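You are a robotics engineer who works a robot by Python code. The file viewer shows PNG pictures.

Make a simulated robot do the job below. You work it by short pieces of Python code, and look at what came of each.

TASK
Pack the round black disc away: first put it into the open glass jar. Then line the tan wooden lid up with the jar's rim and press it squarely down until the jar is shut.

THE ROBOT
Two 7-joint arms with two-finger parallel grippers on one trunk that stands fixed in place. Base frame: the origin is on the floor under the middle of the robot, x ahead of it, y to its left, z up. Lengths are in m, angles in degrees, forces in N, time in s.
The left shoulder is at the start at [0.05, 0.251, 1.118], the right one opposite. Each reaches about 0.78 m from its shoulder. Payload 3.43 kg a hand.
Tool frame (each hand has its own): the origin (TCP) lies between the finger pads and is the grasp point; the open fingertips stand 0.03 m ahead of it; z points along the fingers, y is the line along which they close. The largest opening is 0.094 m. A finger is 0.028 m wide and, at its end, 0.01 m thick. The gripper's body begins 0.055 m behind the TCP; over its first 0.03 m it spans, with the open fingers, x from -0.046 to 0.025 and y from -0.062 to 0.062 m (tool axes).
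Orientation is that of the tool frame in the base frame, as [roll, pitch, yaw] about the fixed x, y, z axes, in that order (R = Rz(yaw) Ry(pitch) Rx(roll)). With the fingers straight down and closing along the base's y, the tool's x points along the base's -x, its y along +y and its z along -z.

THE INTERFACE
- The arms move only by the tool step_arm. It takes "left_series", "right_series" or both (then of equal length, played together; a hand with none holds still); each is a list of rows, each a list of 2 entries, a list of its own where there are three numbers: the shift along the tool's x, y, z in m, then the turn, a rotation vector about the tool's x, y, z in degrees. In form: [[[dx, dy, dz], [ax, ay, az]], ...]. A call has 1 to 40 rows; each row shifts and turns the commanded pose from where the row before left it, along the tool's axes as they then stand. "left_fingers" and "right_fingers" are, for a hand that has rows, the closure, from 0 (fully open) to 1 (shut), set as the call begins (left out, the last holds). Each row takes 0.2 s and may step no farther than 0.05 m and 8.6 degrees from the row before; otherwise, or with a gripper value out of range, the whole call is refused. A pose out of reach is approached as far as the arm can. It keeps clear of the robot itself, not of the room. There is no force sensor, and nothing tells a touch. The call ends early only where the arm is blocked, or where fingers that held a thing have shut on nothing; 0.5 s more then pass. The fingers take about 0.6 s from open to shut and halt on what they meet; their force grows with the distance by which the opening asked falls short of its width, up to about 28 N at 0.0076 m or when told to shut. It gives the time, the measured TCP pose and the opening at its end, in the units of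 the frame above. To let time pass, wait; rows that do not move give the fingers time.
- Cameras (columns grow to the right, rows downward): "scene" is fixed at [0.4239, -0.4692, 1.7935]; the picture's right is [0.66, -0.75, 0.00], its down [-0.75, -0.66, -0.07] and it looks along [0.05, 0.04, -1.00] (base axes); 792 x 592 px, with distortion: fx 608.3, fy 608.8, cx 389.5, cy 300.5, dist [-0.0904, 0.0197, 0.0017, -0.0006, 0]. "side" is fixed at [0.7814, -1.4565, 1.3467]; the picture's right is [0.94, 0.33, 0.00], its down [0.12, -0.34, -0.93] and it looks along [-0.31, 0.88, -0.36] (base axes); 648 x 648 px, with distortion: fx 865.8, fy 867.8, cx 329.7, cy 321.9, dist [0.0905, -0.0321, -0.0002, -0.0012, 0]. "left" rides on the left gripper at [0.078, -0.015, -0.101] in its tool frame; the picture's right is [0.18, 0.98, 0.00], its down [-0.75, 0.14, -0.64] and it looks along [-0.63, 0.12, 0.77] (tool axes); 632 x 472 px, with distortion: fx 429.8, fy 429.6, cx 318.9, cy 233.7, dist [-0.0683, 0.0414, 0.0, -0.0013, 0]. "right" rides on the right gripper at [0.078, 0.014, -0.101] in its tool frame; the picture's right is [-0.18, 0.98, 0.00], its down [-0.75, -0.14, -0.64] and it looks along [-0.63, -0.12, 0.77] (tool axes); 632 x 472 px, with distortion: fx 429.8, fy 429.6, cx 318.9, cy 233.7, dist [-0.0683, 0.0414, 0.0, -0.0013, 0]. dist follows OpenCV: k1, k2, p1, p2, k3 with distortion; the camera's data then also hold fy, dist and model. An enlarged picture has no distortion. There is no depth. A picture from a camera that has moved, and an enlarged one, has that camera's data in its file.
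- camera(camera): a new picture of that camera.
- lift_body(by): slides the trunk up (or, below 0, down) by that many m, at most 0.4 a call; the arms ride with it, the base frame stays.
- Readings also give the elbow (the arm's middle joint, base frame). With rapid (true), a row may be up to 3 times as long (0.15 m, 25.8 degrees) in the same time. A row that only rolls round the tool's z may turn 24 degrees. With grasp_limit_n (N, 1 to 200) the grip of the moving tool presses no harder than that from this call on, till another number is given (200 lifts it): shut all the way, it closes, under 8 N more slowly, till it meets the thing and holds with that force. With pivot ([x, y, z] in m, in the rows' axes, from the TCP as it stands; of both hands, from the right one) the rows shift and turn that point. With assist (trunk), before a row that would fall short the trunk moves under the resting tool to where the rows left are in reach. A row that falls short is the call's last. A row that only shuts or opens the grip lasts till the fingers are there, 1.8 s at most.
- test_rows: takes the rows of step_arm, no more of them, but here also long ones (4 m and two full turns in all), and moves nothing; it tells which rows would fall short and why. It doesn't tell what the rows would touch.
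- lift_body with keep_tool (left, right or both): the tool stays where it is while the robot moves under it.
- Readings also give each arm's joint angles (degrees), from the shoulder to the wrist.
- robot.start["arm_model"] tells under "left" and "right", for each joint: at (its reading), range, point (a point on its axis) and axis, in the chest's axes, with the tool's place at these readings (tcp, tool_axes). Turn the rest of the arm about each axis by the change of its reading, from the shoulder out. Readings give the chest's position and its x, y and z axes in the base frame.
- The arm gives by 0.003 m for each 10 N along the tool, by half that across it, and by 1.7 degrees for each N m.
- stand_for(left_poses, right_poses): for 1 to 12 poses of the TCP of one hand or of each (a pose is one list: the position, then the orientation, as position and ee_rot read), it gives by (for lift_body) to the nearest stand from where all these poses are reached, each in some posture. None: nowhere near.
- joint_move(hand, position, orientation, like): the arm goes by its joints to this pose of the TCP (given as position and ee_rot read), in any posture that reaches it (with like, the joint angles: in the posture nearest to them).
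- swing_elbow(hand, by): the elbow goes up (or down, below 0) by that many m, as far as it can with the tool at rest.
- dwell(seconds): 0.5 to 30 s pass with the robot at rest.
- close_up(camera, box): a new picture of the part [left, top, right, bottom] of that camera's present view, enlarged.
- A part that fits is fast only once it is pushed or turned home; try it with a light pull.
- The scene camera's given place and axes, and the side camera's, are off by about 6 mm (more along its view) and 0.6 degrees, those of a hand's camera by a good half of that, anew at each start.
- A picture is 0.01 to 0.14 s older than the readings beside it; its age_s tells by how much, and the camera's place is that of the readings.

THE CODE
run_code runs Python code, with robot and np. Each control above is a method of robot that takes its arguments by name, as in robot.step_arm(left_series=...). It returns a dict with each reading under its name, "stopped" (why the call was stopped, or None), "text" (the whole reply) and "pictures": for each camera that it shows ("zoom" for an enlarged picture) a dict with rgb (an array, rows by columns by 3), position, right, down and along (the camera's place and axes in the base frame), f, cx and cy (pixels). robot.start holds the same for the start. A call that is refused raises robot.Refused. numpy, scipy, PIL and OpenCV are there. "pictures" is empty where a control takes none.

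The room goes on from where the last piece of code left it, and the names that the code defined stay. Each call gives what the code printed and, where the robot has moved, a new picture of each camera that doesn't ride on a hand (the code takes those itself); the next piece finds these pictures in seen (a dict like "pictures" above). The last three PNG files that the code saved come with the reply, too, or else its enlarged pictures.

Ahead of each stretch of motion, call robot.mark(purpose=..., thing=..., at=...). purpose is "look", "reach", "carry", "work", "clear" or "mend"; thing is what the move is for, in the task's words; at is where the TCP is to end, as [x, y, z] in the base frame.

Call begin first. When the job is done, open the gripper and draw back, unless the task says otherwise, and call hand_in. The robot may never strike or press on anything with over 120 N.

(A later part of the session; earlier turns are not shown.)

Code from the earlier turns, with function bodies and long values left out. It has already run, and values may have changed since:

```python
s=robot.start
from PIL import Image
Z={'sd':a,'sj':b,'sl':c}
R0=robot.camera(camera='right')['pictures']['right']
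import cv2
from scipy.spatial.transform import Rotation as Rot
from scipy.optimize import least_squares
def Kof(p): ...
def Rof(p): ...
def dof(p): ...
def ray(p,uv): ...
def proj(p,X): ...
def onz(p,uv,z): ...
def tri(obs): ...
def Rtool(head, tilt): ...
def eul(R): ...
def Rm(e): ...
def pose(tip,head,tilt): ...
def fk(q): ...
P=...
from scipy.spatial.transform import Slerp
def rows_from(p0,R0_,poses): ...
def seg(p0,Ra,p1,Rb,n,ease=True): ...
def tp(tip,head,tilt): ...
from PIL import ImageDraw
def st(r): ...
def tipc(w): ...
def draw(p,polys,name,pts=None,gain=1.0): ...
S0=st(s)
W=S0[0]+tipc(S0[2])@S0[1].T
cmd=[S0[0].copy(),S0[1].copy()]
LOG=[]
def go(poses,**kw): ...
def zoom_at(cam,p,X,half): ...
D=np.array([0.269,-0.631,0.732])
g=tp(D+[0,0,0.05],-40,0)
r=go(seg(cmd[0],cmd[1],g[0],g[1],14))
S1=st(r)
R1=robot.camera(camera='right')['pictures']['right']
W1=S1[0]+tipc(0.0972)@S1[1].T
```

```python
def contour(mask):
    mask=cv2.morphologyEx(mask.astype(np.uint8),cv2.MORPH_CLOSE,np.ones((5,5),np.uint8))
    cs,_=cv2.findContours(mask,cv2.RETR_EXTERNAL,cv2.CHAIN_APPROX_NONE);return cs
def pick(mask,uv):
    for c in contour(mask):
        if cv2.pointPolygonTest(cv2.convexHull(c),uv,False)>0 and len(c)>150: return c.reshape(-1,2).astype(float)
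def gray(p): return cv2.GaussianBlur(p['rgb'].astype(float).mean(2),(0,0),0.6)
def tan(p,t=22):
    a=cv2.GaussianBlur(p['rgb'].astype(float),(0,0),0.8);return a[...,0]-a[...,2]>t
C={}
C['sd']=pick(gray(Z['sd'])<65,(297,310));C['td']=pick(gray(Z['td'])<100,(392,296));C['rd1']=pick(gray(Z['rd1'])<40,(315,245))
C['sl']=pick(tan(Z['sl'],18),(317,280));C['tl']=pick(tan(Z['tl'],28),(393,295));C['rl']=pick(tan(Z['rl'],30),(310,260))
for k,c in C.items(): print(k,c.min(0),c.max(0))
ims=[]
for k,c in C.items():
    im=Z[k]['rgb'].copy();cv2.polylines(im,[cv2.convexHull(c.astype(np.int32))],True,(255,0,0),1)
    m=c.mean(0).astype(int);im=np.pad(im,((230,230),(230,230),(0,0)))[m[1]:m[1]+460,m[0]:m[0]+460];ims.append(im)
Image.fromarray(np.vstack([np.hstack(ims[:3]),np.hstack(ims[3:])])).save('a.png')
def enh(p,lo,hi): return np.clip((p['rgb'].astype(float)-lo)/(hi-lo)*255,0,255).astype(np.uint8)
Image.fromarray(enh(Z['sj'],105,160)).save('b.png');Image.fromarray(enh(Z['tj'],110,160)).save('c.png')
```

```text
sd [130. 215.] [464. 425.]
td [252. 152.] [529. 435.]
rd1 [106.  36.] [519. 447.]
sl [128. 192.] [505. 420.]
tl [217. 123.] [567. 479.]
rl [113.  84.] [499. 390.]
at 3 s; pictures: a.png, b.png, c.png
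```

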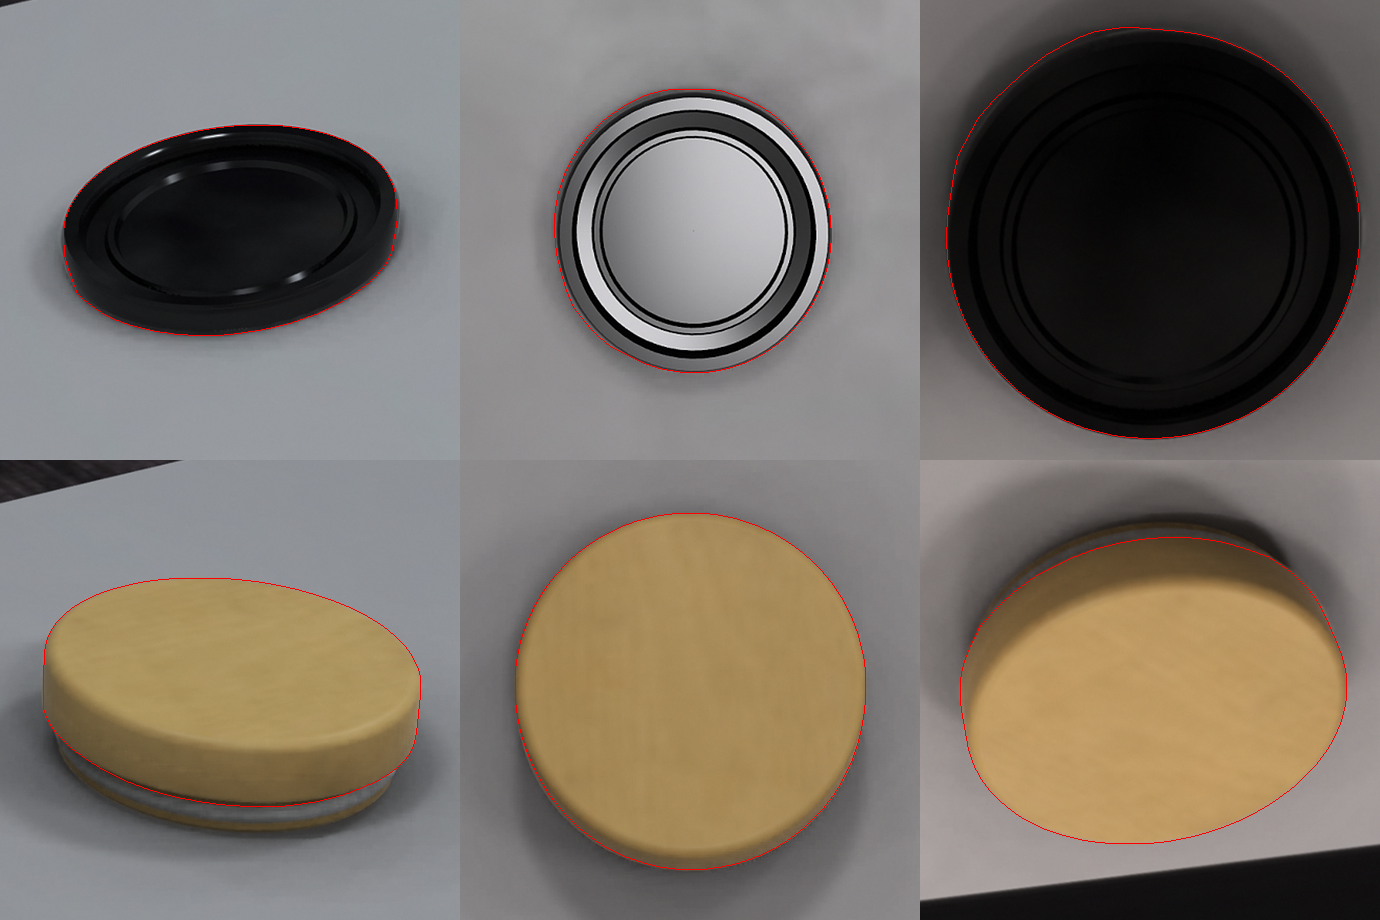

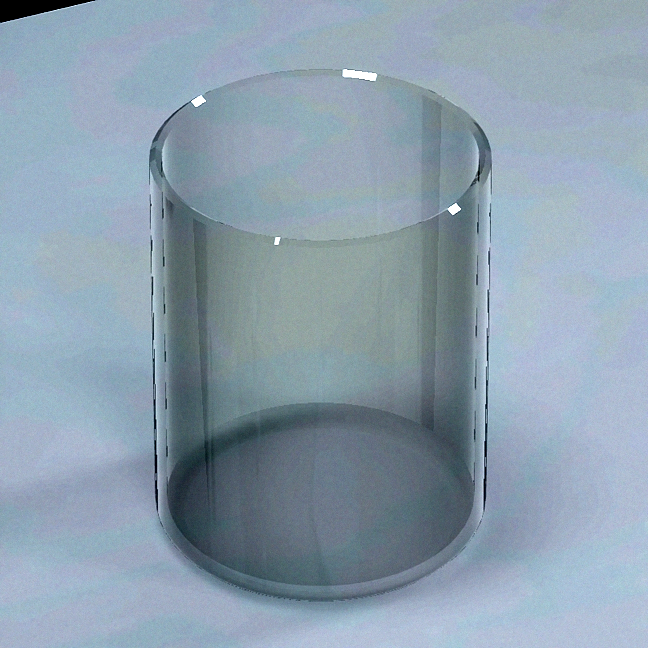

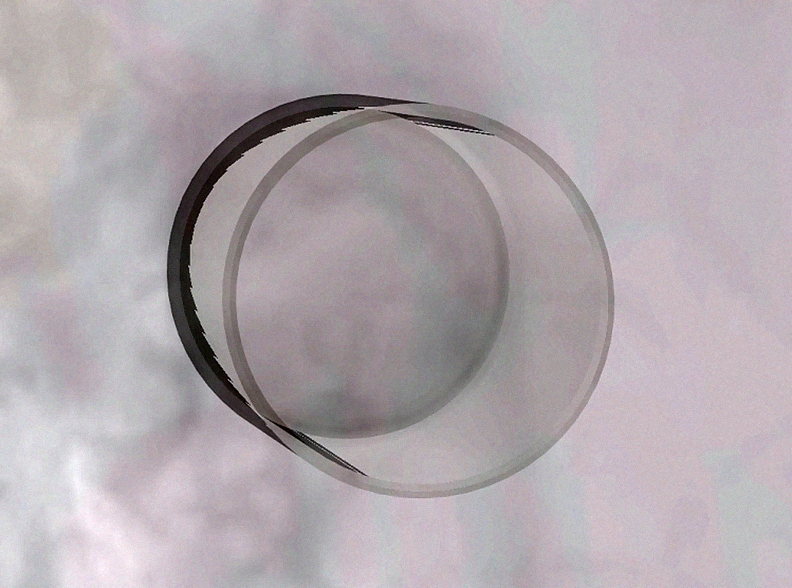

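```python
C['rd1']=pick(gray(Z['rd1'])<30,(315,245));C['td']=pick(gray(Z['td'])<88,(392,296))
print(C['td'].min(0),C['td'].max(0))
def corr(p,x):
    q=dict(p);R=Rof(p);q['position']=np.array(p['position'])+x[:3]@R
    R2=Rot.from_rotvec(x[3:6]).as_matrix().T@R;q['right'],q['down'],q['along']=R2;return q
TH=np.linspace(0,2*np.pi,181)
def circ(x,y,z,r): return np.c_[x+r*np.cos(TH),y+r*np.sin(TH),np.full(len(TH),z)]
A16=np.linspace(0,2*np.pi,16,endpoint=False);N16=np.c_[np.cos(A16),np.sin(A16)]
def supp(uv): return (uv@N16.T).max(0)
def dcirc(p,pts,x,y,z,r):
    uv=proj(p,circ(x,y,z,r)).astype(np.float64);out=[]
    a=uv[:-1];b=uv[1:];t=b-a;n=np.c_[t[:,1],-t[:,0]];n/=np.linalg.norm(n,axis=1,keepdims=True)
    if ((a-a.mean(0))*n).sum()<0:n=-n
    return np.array([((np.array(q)-a)*n).sum(1).max() for q in pts])
P0=dict(zt=0.731,dx=.269,dy=-.631,dr=.0325,dh=.006,jx=.489,jy=-.644,jh=.105,jr=.0425,lx=.645,ly=-.275,lr=.042,l0=.01,l1=.023,pr=.038,gap=.0025,fw=0.014,tz=0.03)
names=list(P0)
def unpack(v):
    P=dict(zip(names,v[18:]));cam={'t':v[:6],'s':v[6:12],'r':v[12:18]};return P,cam
def cz(k,cam): return corr(Z[k],cam[k[0]])
def tipW(S,P): 
    w=S[2]+P['gap'];return S[0]+np.array([[x,y*w/2,P['tz']] for y in(-1,1) for x in(-P['fw'],P['fw'])])@S[1].T
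FING=[('sg',S0,{0:(327,601),2:(468,513),3:(373,504.5)},1.5),('sg1',S1,{0:(165.5,426),2:(547,315),3:(503,264)},1.5),
      ('rf1',S0,{0:(413,417),1:(265,88)},4),('rf2',S0,{2:(197,388),3:(207,61)},4)]
RIM=[('sj',[(149,158),(492,160),(191,100),(201,95),(343,69),(377,73),(461,210),(453,215),(276,245)],1.5),
     ('tj',[(222,300),(614,300),(420,498),(420,103)],1)]
DISC=[('sd',2),('td',2.5),('rd1',3)];LID=[('sl',1.5),('tl',1.5),('rl',3)]
EXTRA=[]
def res(v,verbose=False):
    P,cam=unpack(v);o={}
    for c,(a,b) in {'t':(.004,.35),'s':(.004,.35),'r':(.0022,.2)}.items():
        o['prior'+c]=cam[c]/np.array([a,a,a*1.7]+[np.radians(b)]*3)
    o['pr']=np.array([(P['fw']-.014)/.0003,(P['tz']-.03)/.0004,(P['gap']-.002)/.002,(P['pr']-.038)/.002])
    for k,S,ob,sg in FING:
        uv=proj(cz(k,cam),tipW(S,P));o['f'+k]=np.concatenate([(uv[i]-ob[i])/sg for i in ob])
    Md=np.vstack([circ(P['dx'],P['dy'],P['zt']+0.0005,P['dr']),circ(P['dx'],P['dy'],P['zt']+P['dh'],P['dr']-0.0004)])
    for k,sg in DISC:o[k]=(supp(proj(cz(k,cam),Md))-supp(C[k])-.3)/sg
    Ml=np.vstack([circ(P['lx'],P['ly'],P['zt']+P['l0'],P['lr']),circ(P['lx'],P['ly'],P['zt']+P['l1']-.002,P['lr']),circ(P['lx'],P['ly'],P['zt']+P['l1']-.0006,P['lr']-.0006),circ(P['lx'],P['ly'],P['zt']+P['l1'],P['lr']-.002)])
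    for k,sg in LID:o[k]=(supp(proj(cz(k,cam),Ml))-supp(C[k])-.3)/sg
    for k,pts,sg in RIM:o['rim'+k]=dcirc(cz(k,cam),pts,P['jx'],P['jy'],P['zt']+P['jh'],P['jr'])/sg
    o['jb']=np.r_[dcirc(cz('tj',cam),[(167,270),(340,94),(218,146),(200,374)],P['jx'],P['jy'],P['zt']+.002,P['jr'])/1.5,dcirc(cz('sj',cam),[(322,600)],P['jx'],P['jy'],P['zt']+.001,P['jr'])/4]
    o['plug']=np.r_[dcirc(cz('sl',cam),[(330,446),(250,436),(180,406),(148,375),(410,438),(470,408)],P['lx'],P['ly'],P['zt']+.0005,P['pr'])/2]
    for i,f in enumerate(EXTRA): o['x%d'%i]=f(P,cam)
    if verbose:
        for k in o:print(k,np.round(o[k],1))
    return np.concatenate(list(o.values()))
def solve(verbose=True):
    global V,P,CAM,names
    names=list(P0)
    f=least_squares(res,np.r_[np.zeros(18),list(P0.values())],x_scale=0.001,loss='soft_l1',f_scale=2);V=f.x;P,CAM=unpack(V)
    sd=np.sqrt(np.diag(np.linalg.inv(f.jac.T@f.jac)))
    res(V,verbose)
    print({k:(round(float(P[k]),4),round(float(e),4)) for k,e in zip(names,sd[18:])})
    for c in CAM:print(c,CAM[c][:3],np.degrees(CAM[c][3:]))
solve()
```

```text
[254. 153.] [528. 435.]
priort [ 0.4 -0.9 -0.4  1.3 -0.8  0.2]
priors [ 0.3  0.2 -0.2  0.5  0.4  0. ]
priorr [-0.4 -0.1  0.2 -0.  -0.2 -1.2]
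pr [ 0.5 -0.   0.7 -0.1]
fsg [-0.8  0.5  0.3 -0.8 -0.2 -0.8]
fsg1 [-6.9  0.6 -1.7  0.5 -2.5  0.7]
frf1 [ 0.9 -0.   1.7 -0.9]
frf2 [1.  0.4 2.1 1. ]
sd [ 2.6  1.7  0.3 -0.7 -1.  -1.1 -0.8  0.8 -0.4 -0.3 -0.3 -0.5 -0.   0.2
  1.1  1.5]
td [-0.4 -0.7 -0.2 -0.2 -0.1 -0.1 -0.  -0.4 -0.  -0.7 -0.6 -0.7  0.1  0.1
  0.4 -0.1]
rd1 [-1.6 -1.3 -0.8 -0.4  0.3  0.5  0.9  0.9  0.6  0.7  1.2  0.   0.4  0.2
 -0.7 -1.7]
sl [-0.2  0.2  0.8  0.8 -1.8 -0.9  1.1  0.7  0.5 -0.5  0.2 -0.1  0.1 -0.2
  0.4 -0.3]
tl [-0.2 -0.2  0.1 -0.4 -0.3 -0.2  0.7  0.4 -0.4 -0.5 -0.2 -0.1  0.4  0.1
  0.1 -0. ]
rl [-0.4 -0.3  0.2  0.2  0.4 -0.  -0.3 -0.6 -0.2 -0.2 -0.1 -0.   0.2 -0.
  0.3 -0.3]
rimsj [ 0.7 -0.2  0.4  0.1  0.9  1.   0.6  0.4  1.2]
rimtj [ 0.  -0.6  0.  -0.2]
jb [-0.6  0.4 -0.3 -0.9 -1.6]
plug [-0.8  0.  -0.2  0.3 -0.9  0.7]
{'zt': (0.7279, 0.0006), 'dx': (0.2712, 0.0003), 'dy': (-0.6246, 0.0003), 'dr': (0.0328, 0.0001), 'dh': (0.0061, 0.0005), 'jx': (0.4925, 0.0004), 'jy': (-0.6352, 0.0005), 'jh': (0.1039, 0.0006), 'jr': (0.0425, 0.0001), 'lx': (0.6504, 0.0006), 'ly': (-0.2667, 0.0009), 'lr': (0.0423, 0.0001), 'l0': (0.0105, 0.0005), 'l1': (0.0261, 0.0005), 'pr': (0.0378, 0.0005), 'gap': (0.0034, 0.0005), 'fw': (0.0142, 0.0001), 'tz': (0.03, 0.0004)}
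t [ 0.0017 -0.0036 -0.0025] [ 0.4562 -0.2956  0.0557]
s [ 0.0011  0.0008 -0.0016] [0.1838 0.1501 0.003 ]
r [-0.0008 -0.0003  0.0006] [-0.0021 -0.0332 -0.2446]
at 3 s; pictures: none, as the robot has not moved
```

```python
g=tp([0.2712,-0.6245,0.7312],-40,0)
robot.mark(purpose='reach',thing='round black disc',at=[float(x) for x in g[0]])
r=go(seg(cmd[0],cmd[1],g[0],g[1],6))
S2=st(r)
R2=robot.camera(camera='right')['pictures']['right']
Z['sg2']=robot.close_up(camera='side',box=[105,440,225,560])['pictures']['zoom']
Z['rd2']=robot.close_up(camera='right',box=[160,40,500,294])['pictures']['zoom']
Md=[circ(P['dx'],P['dy'],P['zt']+0.0005,P['dr']),circ(P['dx'],P['dy'],P['zt']+P['dh'],P['dr']-0.0004)]
draw(cz('sg2',CAM),Md,'a.png',tipW(S2,P),1.4);draw(cz('rd2',CAM),Md,'b.png',tipW(S2,P),2)
print(proj(cz('sg2',CAM),tipW(S2,P)))
```

```text
stopped None t 4.7 pos [ 0.2717 -0.6257  0.762 ] err [ 0.0005 -0.0012  0.0008] rot err [0.2049 0.0895 0.2998] w 0.0941
[-35.4, 69.5, 24.3, 82.8, -105.1, 75.8, -156.0] [0.0096, -0.5326, 1.0272] [0.0007, -0.0007, 1.1176]
[[150.6971 461.5736]
 [110.0754 401.6504]
 [545.9897 340.829 ]
 [499.207  285.7517]]
at 5 s; pictures: scene, side, a.png, b.png
```

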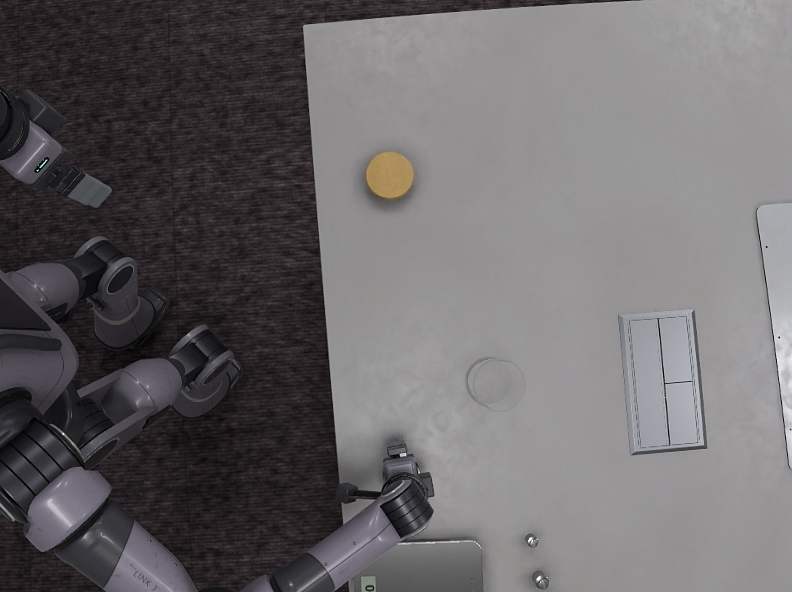

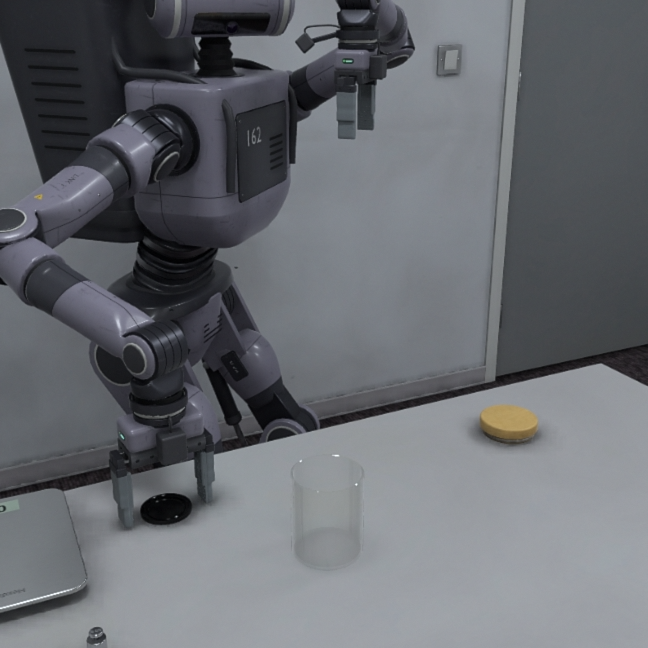

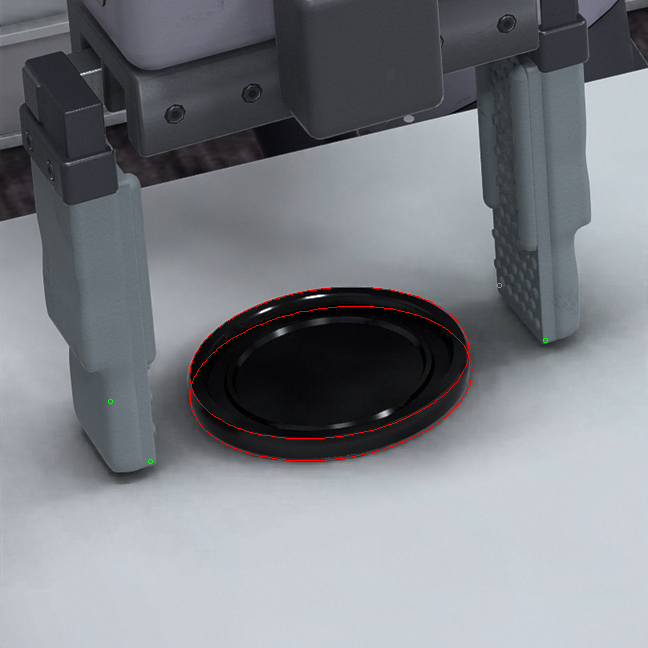

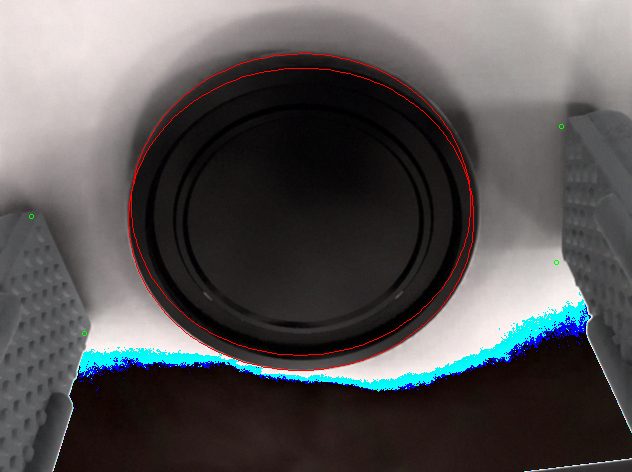

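```python
for S,Rp in((S0,R0),(S1,R1),(S2,R2)):
    print(S[1].T@(Rp['position']-S[0]),Rot.from_matrix(S[1].T@Rof(Rp).T).as_rotvec(degrees=True))
c=robot.camera(camera='right');print(c['text'],c.keys());print(c['pictures']['right']['position'],R2['position'])
print(r['text'])
Image.fromarray(enh(Z['rd2'],0,90)).save('b.png')
```

```text
[ 0.0771  0.0125 -0.1027] [-28.9388 -34.7887  95.9797]
[ 0.0776  0.0159 -0.1018] [-29.1283 -34.8239  95.9797]
[ 0.0777  0.0143 -0.1011] [-29.0578 -34.851   96.098 ]
taken dict_keys(['stopped', 'text', 'taken', 'pictures'])
[ 0.2212 -0.5654  0.8634] [ 0.2212 -0.5654  0.8634]
t: 4.7
left_position: [0.3378, -0.0514, 1.1552]
left_ee_rot: [179.9, 0.0, 180.0]
left_grip_width: 0.0939
left_joint angles: [117.0, -1.8, -76.0, 79.7, -64.7, 106.2, -91.5]
left_elbow: [0.3115, 0.2212, 1.2556]
right_position: [0.2717, -0.6257, 0.762]
right_ee_rot: [179.9, -0.2, 140.3]
right_grip_width: 0.0941
right_joint angles: [-35.4, 69.5, 24.3, 82.8, -105.1, 75.8, -156.0]
right_elbow: [0.0096, -0.5326, 1.0272]
right joints allow a turn about the tool's z of: [360.0, -10.0]
trunk travel left (down, up): [-0.333, 0.099]
chest position: [0.0007, -0.0007, 1.1176]
chest axes: [[1.0, 0.0, 0.0001], [0.0, 1.0, 0.0], [-0.0001, 0.0, 1.0]]
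at 5 s; pictures: b.png
```

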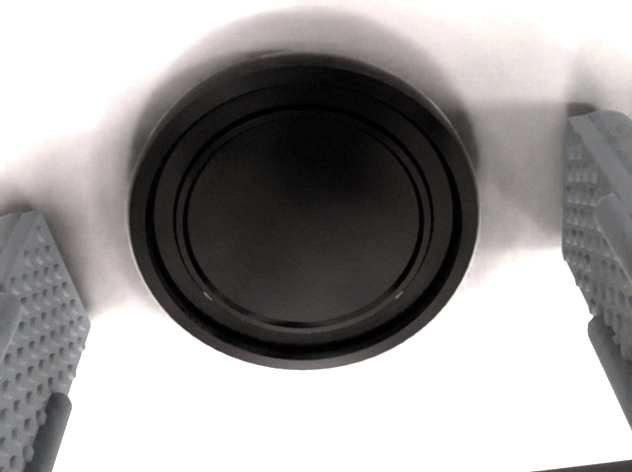

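```python
MP=np.array([0.078,0.014,-0.101]);MR=Rot.from_rotvec([-29.04,-34.82,96.02],degrees=True).as_matrix()
STATES={'0':(S0,R0),'1':(S1,R1),'2':(S2,R2)}
KS={'rl':'0','rd':'0','rj':'0','rf1':'0','rf2':'0','rd1':'1','rd2':'2'}
def unpack(v):
    n=len(names);P=dict(zip(names,v[18:18+n]));cam={'t':v[:6],'s':v[6:12],'r':v[12:18],'S':{},'n':v[18+n:].reshape(-1,6)}
    for (k,(S,Rp)),e in zip(STATES.items(),cam['n']):
        cam['S'][k]=(S[0]+e[:3],Rot.from_rotvec(e[3:]).as_matrix()@S[1],S[2])
    return P,cam
def handcam(p,S,cam):
    q=dict(p);q['position']=S[0]+S[1]@MP;q['right'],q['down'],q['along']=(S[1]@MR).T;return corr(q,cam['r'])
def cz(k,cam):
    if k[0]=='r': return handcam(Z[k],cam['S'][KS[k]],cam)
    return corr(Z[k],cam[k[0]])
FING=[('sg','0',{0:(327,601),2:(468,513),3:(373,504.5)},1.5),('sg1','1',{0:(165.5,426),2:(547,315),3:(503,264)},1.5),
      ('sg2','2',{0:(156.5,466),2:(544,346),3:(497,292)},1.5),
      ('rf1','0',{0:(413,417),1:(265,88)},4),('rf2','0',{2:(197,388),3:(207,61)},4)]
C['rd2']=pick(gray(Z['rd2'])<26,(303,215));print(C['rd2'].min(0),C['rd2'].max(0))
DISC=[('sd',2),('td',2.5),('rd1',3),('rd2',3)]
def res(v,verbose=False):
    P,cam=unpack(v);o={}
    for c,(a,b) in {'t':(.004,.35),'s':(.004,.35),'r':(.0022,.2)}.items():
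        o['prior'+c]=cam[c]/np.array([a,a,a*1.7]+[np.radians(b)]*3)
    o['noise']=(cam['n']/np.array([.0006]*3+[np.radians(.07)]*3)).ravel()
    o['noisec']=np.concatenate([(cam['S'][k][0]+cam['S'][k][1]@MP-Rp['position'])/.0011 for k,(S,Rp) in STATES.items()])
    o['pr']=np.array([(P['fw']-.014)/.0003,(P['tz']-.03)/.0004,(P['gap']-.002)/.001,(P['pr']-.038)/.002])
    for k,S,ob,sg in FING:
        uv=proj(cz(k,cam),tipW(cam['S'][S],P));o['f'+k]=np.concatenate([(uv[i]-ob[i])/sg for i in ob])
    Md=np.vstack([circ(P['dx'],P['dy'],P['zt']+0.0005,P['dr']),circ(P['dx'],P['dy'],P['zt']+P['dh'],P['dr']-0.0004)])
    for k,sg in DISC:o[k]=(supp(proj(cz(k,cam),Md))-supp(C[k])-.3)/sg
    Ml=np.vstack([circ(P['lx'],P['ly'],P['zt']+P['l0'],P['lr']),circ(P['lx'],P['ly'],P['zt']+P['l1']-.002,P['lr']),circ(P['lx'],P['ly'],P['zt']+P['l1']-.0006,P['lr']-.0006),circ(P['lx'],P['ly'],P['zt']+P['l1'],P['lr']-.002)])
    for k,sg in LID:o[k]=(supp(proj(cz(k,cam),Ml))-supp(C[k])-.3)/sg
    for k,pts,sg in RIM:o['rim'+k]=dcirc(cz(k,cam),pts,P['jx'],P['jy'],P['zt']+P['jh'],P['jr'])/sg
    o['jb']=np.r_[dcirc(cz('tj',cam),[(167,270),(340,94),(218,146),(200,374)],P['jx'],P['jy'],P['zt']+.002,P['jr'])/1.5,dcirc(cz('sj',cam),[(322,600)],P['jx'],P['jy'],P['zt']+.001,P['jr'])/4]
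    o['plug']=np.r_[dcirc(cz('sl',cam),[(330,446),(250,436),(180,406),(148,375),(410,438),(470,408)],P['lx'],P['ly'],P['zt']+.0005,P['pr'])/2]
    for i,f in enumerate(EXTRA): o['x%d'%i]=f(P,cam)
    if verbose:
        for k in o:print(k,np.round(o[k],1))
    return np.concatenate(list(o.values()))
def solve(verbose=True):
    global V,P,CAM,names
    names=list(P0)
    f=least_squares(res,np.r_[np.zeros(18),list(P0.values()),np.zeros(6*len(STATES))],x_scale=0.001,loss='soft_l1',f_scale=2,max_nfev=14);V=f.x;P,CAM=unpack(V)
    sd=np.sqrt(np.diag(np.linalg.inv(f.jac.T@f.jac)))
    res(V,verbose)
    print({k:(round(float(P[k]),4),round(float(e),4)) for k,e in zip(names,sd[18:])})
    for c in 'tsr':print(c,CAM[c][:3],np.degrees(CAM[c][3:]))
    for k in CAM['S']:print(k,CAM['S'][k][0])
    P0.update(P)
P0.update(P)
solve()
```

```text
[129.  54.] [477. 360.]
priort [-0.1 -1.1 -0.3  1.  -0.5  0.1]
priors [ 0.3 -0.4 -0.   0.2  0.3  0.1]
priorr [-0.7  0.6  0.6  0.3 -0.4 -0.1]
noise [-0.  -0.9  0.1 -0.3  0.7 -0.1  0.9  2.   0.9  0.3 -0.1  0.   0.  -0.9
 -0.3 -0.2 -0.   0.1]
noisec [-0.8  0.9 -1.5 -0.8 -0.  -0.2 -0.4 -0.5 -0.2]
pr [ 0.   0.2 -0.2  0.2]
fsg [ 0.2  0.5 -0.  -0.3  0.1 -0.3]
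fsg1 [-0.2 -0.6  0.5  0.2  0.   0.5]
fsg2 [-0.9 -0.2  0.2  0.1  0.7 -0.5]
frf1 [ 0.2  0.6  0.4 -0.3]
frf2 [-0.9 -0.3 -0.4  0.1]
sd [ 1.3  0.7 -0.4 -0.9 -0.7 -0.5 -0.   1.6  0.3  0.2 -0.2 -0.7 -0.5 -0.7
 -0.1  0.2]
td [-0.7 -0.9 -0.4 -0.3 -0.2 -0.1 -0.1 -0.5 -0.2 -0.9 -0.9 -1.  -0.3 -0.3
  0.  -0.4]
rd1 [-0.   0.2  0.3  0.4  0.6  0.3  0.4  0.  -0.5 -0.3  0.4 -0.3  0.6  0.9
  0.6 -0.1]
rd2 [ 0.3  0.4  0.3  0.5  2.9  0.1  0.1 -0.2 -0.3 -2.5  0.9  0.9  1.8  1.8
 -3.6 -4.3]
sl [-0.2  0.2  0.7  0.6 -1.8 -1.   0.9  0.6  0.5 -0.5  0.1 -0.1  0.1 -0.2
  0.4 -0.3]
tl [-0.1 -0.2  0.1 -0.4 -0.4 -0.2  0.7  0.3 -0.5 -0.6 -0.3 -0.2  0.4  0.
  0.1 -0.1]
rl [-0.3 -0.3  0.1  0.1  0.5  0.1 -0.1 -0.3  0.1  0.1  0.1  0.2  0.4  0.1
  0.5 -0.3]
rimsj [0.4 0.1 0.3 0.  0.9 1.  0.6 0.4 0.8]
rimtj [ 0.5 -0.6  0.1  0. ]
jb [-1.  -0.  -0.9 -0.9 -1.6]
plug [-0.1  0.6  0.1 -0.1 -0.5  0.2]
{'zt': (0.7291, 0.0006), 'dx': (0.2708, 0.0004), 'dy': (-0.6257, 0.0005), 'dr': (0.0326, 0.0001), 'dh': (0.006, 0.0004), 'jx': (0.4919, 0.0006), 'jy': (-0.636, 0.0006), 'jh': (0.1038, 0.0006), 'jr': (0.0424, 0.0001), 'lx': (0.6495, 0.0009), 'ly': (-0.2681, 0.0011), 'lr': (0.0422, 0.0001), 'l0': (0.0099, 0.0005), 'l1': (0.0253, 0.0006), 'pr': (0.0384, 0.0006), 'gap': (0.0018, 0.0003), 'fw': (0.014, 0.0001), 'tz': (0.0301, 0.0004)}
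t [-0.0003 -0.0046 -0.0019] [ 0.333  -0.1596  0.0333]
s [ 0.0012 -0.0016 -0.    ] [0.0769 0.1127 0.0408]
r [-0.0016  0.0013  0.0021] [ 0.0636 -0.087  -0.029 ]
0 [ 0.3039 -0.349   1.0574]
1 [ 0.2696 -0.6309  0.8126]
2 [ 0.2717 -0.6262  0.7618]
at 5 s; pictures: none, as the robot has not moved
```

```python
g=(cmd[0]+np.array([-0.0005,0.0003,-0.0015]),cmd[1])
robot.mark(purpose='reach',thing='round black disc',at=[float(x) for x in g[0]])
r=go([g]*5,right_fingers=1.0,grasp_limit_n=18)
S3=st(r)
R3=robot.camera(camera='right')['pictures']['right'];Image.fromarray(R3['rgb']).save('r1.png')
Z['sg3']=robot.close_up(camera='side',box=[105,440,225,560])['pictures']['zoom'];Image.fromarray(Z['sg3']['rgb']).save('a.png')
```

```text
stopped None t 6.2 pos [ 0.2701 -0.6256  0.76  ] err [-0.0006 -0.0014  0.0003] rot err [0.1409 0.0127 0.2999] w 0.0652
[-35.5, 69.4, 24.2, 83.0, -105.3, 75.6, -155.8] [0.0042, -0.534, 1.028] [0.0007, -0.0007, 1.1176]
at 6 s; pictures: scene, side, r1.png, a.png
```

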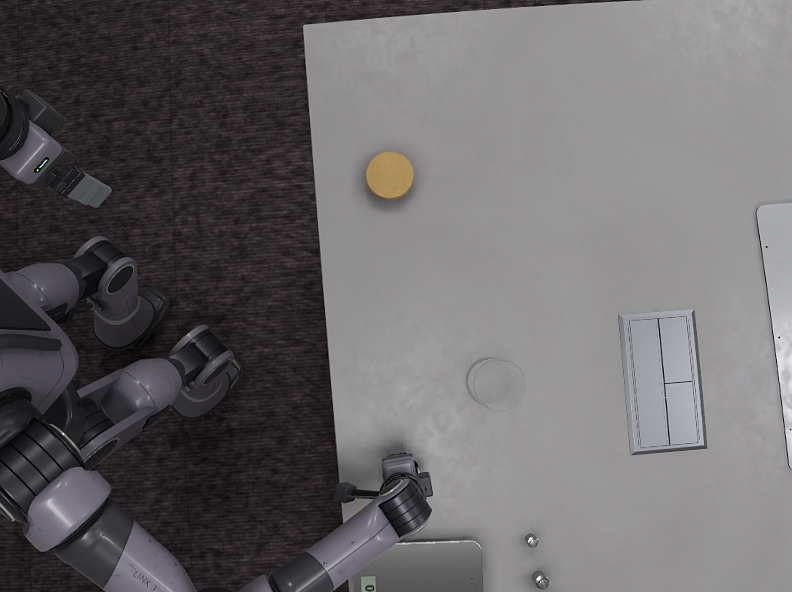

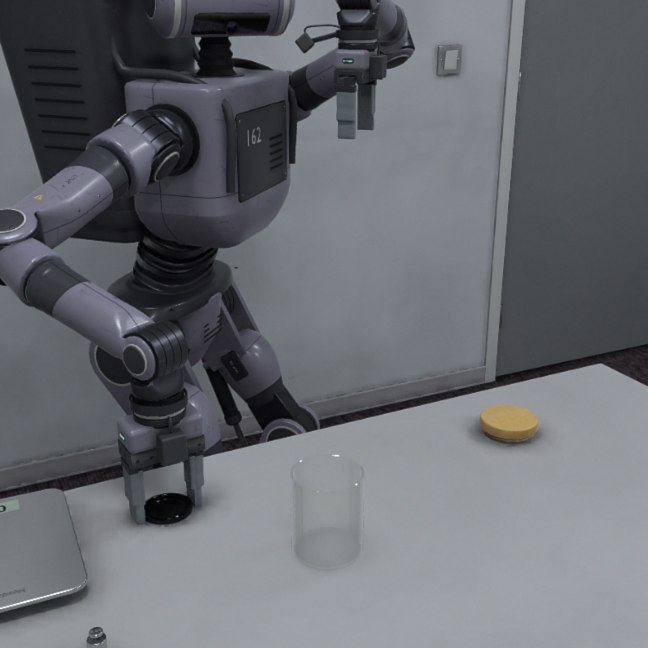

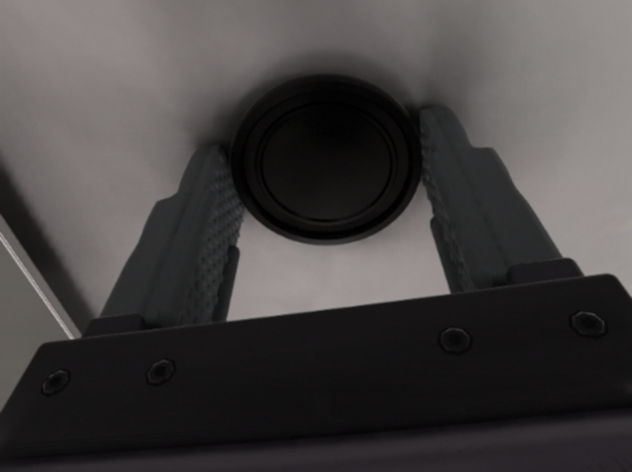

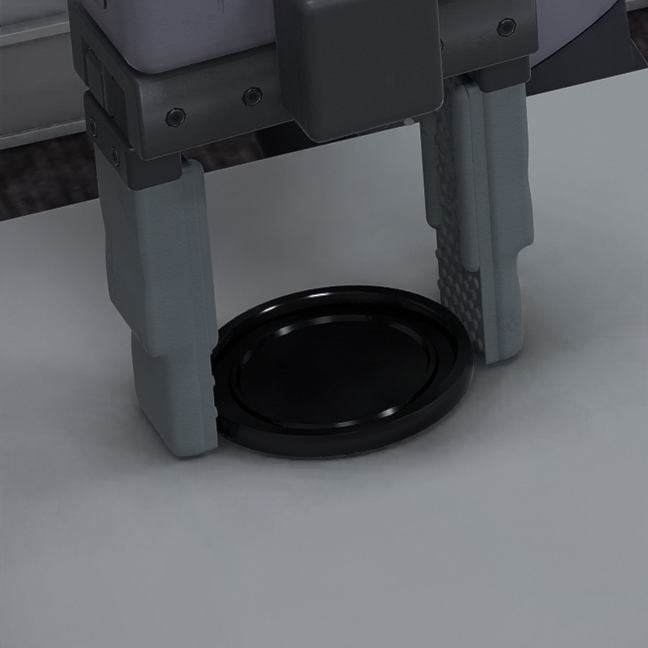

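```python
from math import comb
def bez(ctrl,Ra,Rb,n,r0=0.1,r1=0.9):
    ctrl=np.array(ctrl,float);m=len(ctrl)-1;t=np.linspace(0,1,400)
    B=sum(comb(m,i)*((1-t)**(m-i)*t**i)[:,None]*ctrl[i] for i in range(m+1))
    L=np.r_[0,np.cumsum(np.linalg.norm(np.diff(B,axis=0),axis=1))];L/=L[-1]
    sl=Slerp([0,1],Rot.from_matrix([Ra,Rb]));out=[]
    for i in range(1,n+1):
        u=0.5-0.5*np.cos(np.pi*i/n);tip=np.array([np.interp(u,L,B[:,k]) for k in range(3)])
        w=np.clip((u-r0)/(r1-r0),0,1);R=sl(w).as_matrix();out.append((tip-0.03*R[:,2],R))
    return out
def tipof(c): return c[0]+0.03*c[1][:,2]
t0=tipof(cmd);Jc=np.array([P['jx'],P['jy'],P['zt']+P['jh']])
path=bez([t0,t0+[0,0,0.17],Jc+[-0.07,0,0.075],Jc+[0,0.001,0.02]],cmd[1],Rtool(-40,10),14)
print(np.array([tipof(c) for c in path]))
tr=robot.test_rows(right_series=rows_from(cmd[0],cmd[1],path))['text'];print(tr)
if 'every row is in reach' in tr:
    robot.mark(purpose='carry',thing='round black disc',at=[float(x) for x in tp(Jc+[0,0,.004],-40,10)[0]])
    r=go(path);S4=st(r)
    R4=robot.camera(camera='right')['pictures']['right'];Image.fromarray(R4['rgb']).save('r1.png')
    Z['sg4']=robot.close_up(camera='side',box=[268,385,388,505])['pictures']['zoom'];Image.fromarray(Z['sg4']['rgb']).save('a.png')
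    Z['rj4']=robot.close_up(camera='right',box=[160,0,500,254])['pictures']['zoom'];Image.fromarray(Z['rj4']['rgb']).save('b.png')
```

```text
[[ 0.2707 -0.6242  0.7338]
 [ 0.2712 -0.6242  0.7458]
 [ 0.2731 -0.6244  0.7651]
 [ 0.2785 -0.6248  0.7902]
 [ 0.2898 -0.6256  0.8188]
 [ 0.3098 -0.627   0.8467]
 [ 0.3385 -0.6289  0.8684]
 [ 0.3724 -0.631   0.8804]
 [ 0.4065 -0.6328  0.8831]
 [ 0.437  -0.6341  0.8788]
 [ 0.4614 -0.6348  0.8708]
 [ 0.4787 -0.635   0.862 ]
 [ 0.4887 -0.635   0.8554]
 [ 0.4919 -0.635   0.8529]]
every row is in reach
stopped None t 9.5 pos [ 0.4896 -0.6321  0.8823] err [ 0.0017 -0.0005 -0.0002] rot err [ 0.2905 -0.1136 -0.0482] w 0.0645
[-66.5, 126.7, 19.6, 48.0, -44.4, 56.7, -163.7] [0.2253, -0.4842, 1.1745] [0.0007, -0.0007, 1.1175]
at 9 s; pictures: scene, side, r1.png, a.png, b.png
```

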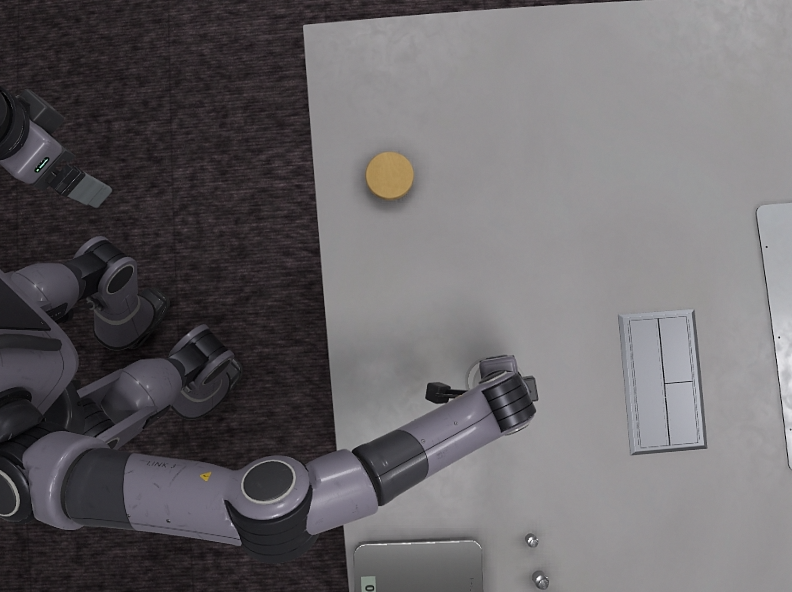

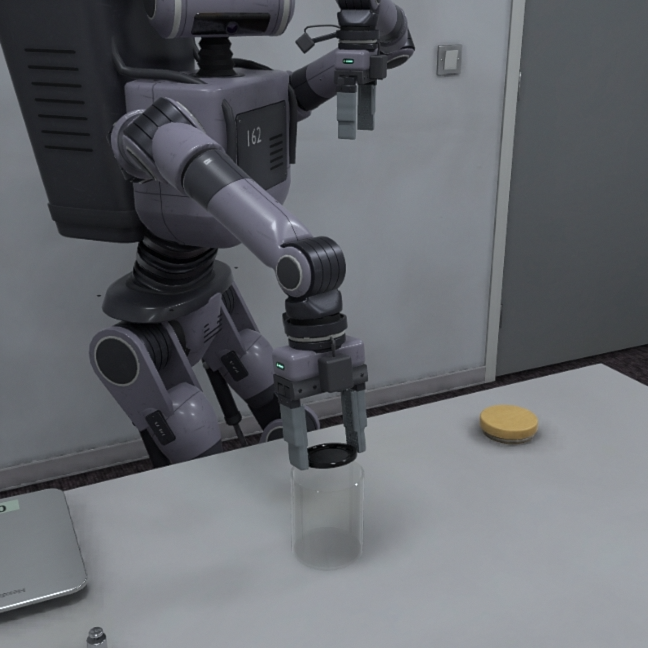

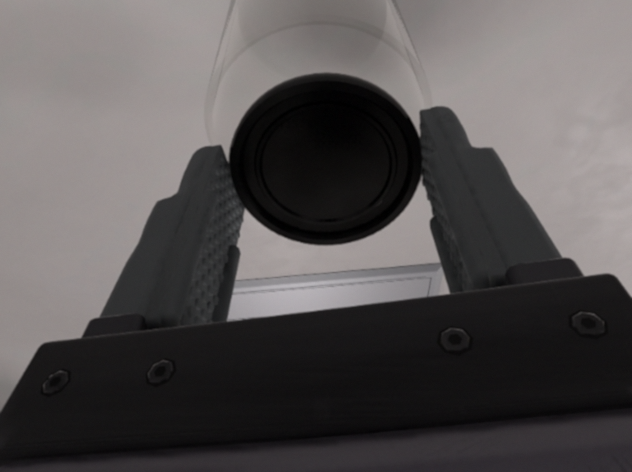

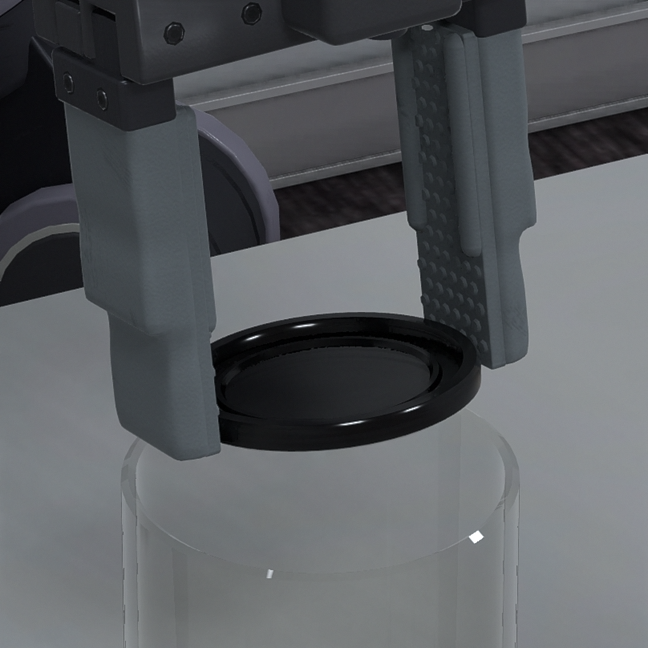

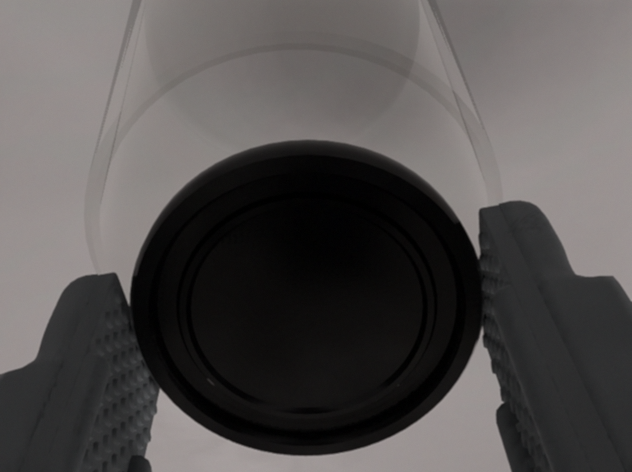

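```python
print(r['text'])
STATES['4']=(S4,R4);KS['rj4']='4'
FING.append(('sg4','4',{0:(220.5,452),2:(492,369)},1.5))
RIM.append(('rj4',[(85,222),(97,272),(502,200)],3))
solve(False)
def draw2(p,img,polys,name,pts=None):
    q=dict(p);q['rgb']=img;draw(q,polys,name,pts)
rim=[circ(P['jx'],P['jy'],P['zt']+P['jh'],P['jr'])]
draw2(cz('rj4',CAM),enh(Z['rj4'],70,160),[],'a.png',rim[0][::5]);Image.fromarray(enh(Z['rj4'],70,160)).save('b.png')
print('tip',tipof(CAM['S']['4']))
```

```text
t: 9.5
left_position: [0.3379, -0.0513, 1.1552]
left_ee_rot: [179.9, 0.0, 180.0]
left_grip_width: 0.0939
left_joint angles: [117.0, -1.8, -76.0, 79.6, -64.7, 106.2, -91.5]
left_elbow: [0.3115, 0.2212, 1.2556]
right_position: [0.4896, -0.6321, 0.8823]
right_ee_rot: [179.7, 9.9, 139.9]
right_grip_width: 0.0645
right_joint angles: [-66.5, 126.7, 19.6, 48.0, -44.4, 56.7, -163.7]
right_elbow: [0.2253, -0.4842, 1.1745]
right joints allow a turn about the tool's z of: [350.0, -10.0]
trunk travel left (down, up): [-0.333, 0.099]
chest position: [0.0007, -0.0007, 1.1175]
chest axes: [[1.0, 0.0001, 0.0001], [-0.0001, 1.0, 0.0], [-0.0001, 0.0, 1.0]]
{'zt': (0.729, 0.0006), 'dx': (0.2709, 0.0004), 'dy': (-0.6259, 0.0005), 'dr': (0.0327, 0.0001), 'dh': (0.006, 0.0004), 'jx': (0.4925, 0.0005), 'jy': (-0.6364, 0.0005), 'jh': (0.1043, 0.0005), 'jr': (0.0425, 0.0001), 'lx': (0.6505, 0.0009), 'ly': (-0.2678, 0.001), 'lr': (0.0423, 0.0001), 'l0': (0.0099, 0.0005), 'l1': (0.0252, 0.0006), 'pr': (0.0385, 0.0006), 'gap': (0.0019, 0.0003), 'fw': (0.014, 0.0001), 'tz': (0.03, 0.0004)}
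t [ 0.0028 -0.0043 -0.0039] [ 0.3754 -0.3083  0.0617]
s [ 0.0014 -0.0031 -0.0024] [0.0142 0.1252 0.0353]
r [-0.0016  0.0014  0.0019] [ 0.0588 -0.0953 -0.033 ]
0 [ 0.3041 -0.3488  1.0577]
1 [ 0.2697 -0.631   0.8126]
2 [ 0.2718 -0.6264  0.7617]
4 [ 0.4893 -0.6324  0.8825]
tip [ 0.4934 -0.6356  0.853 ]
at 9 s; pictures: a.png, b.png
```

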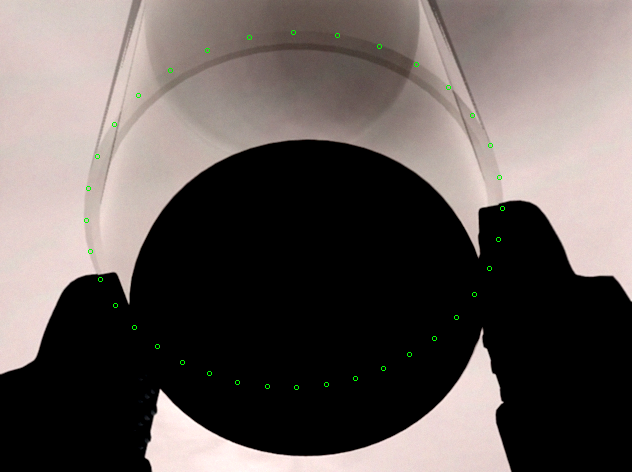

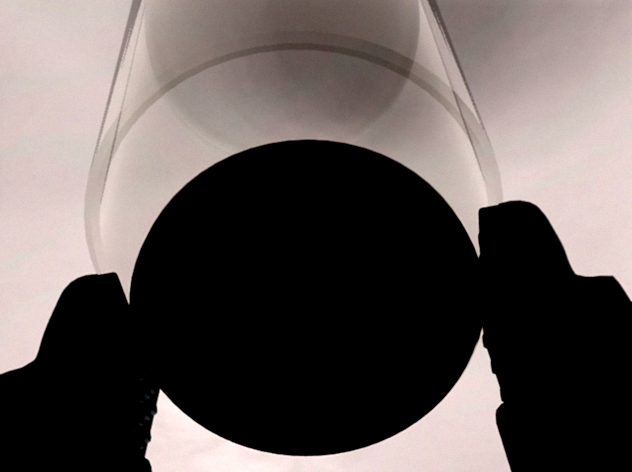

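```python
g=(cmd[0]+np.array([-0.0008,-0.0008,-0.0155]),cmd[1])
path=seg(cmd[0],cmd[1],g[0],g[1],3)
tr=robot.test_rows(right_series=rows_from(cmd[0],cmd[1],path))['text'];print(tr)
robot.mark(purpose='carry',thing='round black disc',at=[float(x) for x in g[0]])
r=go(path);S5=st(r)
Z['sg5']=robot.close_up(camera='side',box=[268,385,388,505])['pictures']['zoom'];Image.fromarray(Z['sg5']['rgb']).save('a.png')
e=tipof(S5)-np.array([P['jx'],P['jy'],P['zt']+P['jh']]);print(e)
if np.linalg.norm(e[:2])<0.003 and r['stopped'] is None:
    robot.mark(purpose='clear',thing='round black disc',at=[float(x) for x in g[0]])
    r=go([g],right_fingers=0.0);S6=st(r)
    R6=robot.camera(camera='right')['pictures']['right'];Image.fromarray(R6['rgb']).save('r1.png')
    Z['sg6']=robot.close_up(camera='side',box=[243,410,413,580])['pictures']['zoom'];Image.fromarray(Z['sg6']['rgb']).save('b.png')
    Z['rj6']=robot.close_up(camera='right',box=[160,20,500,274])['pictures']['zoom']
```

```text
every row is in reach
stopped None t 10.5 pos [ 0.4872 -0.6327  0.8682] err [ 0.0001 -0.0003  0.0012] rot err [ 0.2151 -0.0502 -0.0654] w 0.0645
[-66.8, 134.1, 0.6, 47.7, -20.8, 50.7, -172.5] [0.2447, -0.4645, 1.1793] [0.0008, -0.0006, 1.1179]
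[-0.0013  0.0004  0.0054]
stopped None t 11.4 pos [ 0.4871 -0.6326  0.8683] err [-0.     -0.0002  0.0013] rot err [-0.0423 -0.3563 -0.0648] w 0.0934
[-66.2, 134.0, 0.3, 48.7, -21.4, 49.7, -172.1] [0.2461, -0.4662, 1.1841] [0.0007, -0.0007, 1.118]
at 11 s; pictures: scene, side, a.png, r1.png, b.png
```

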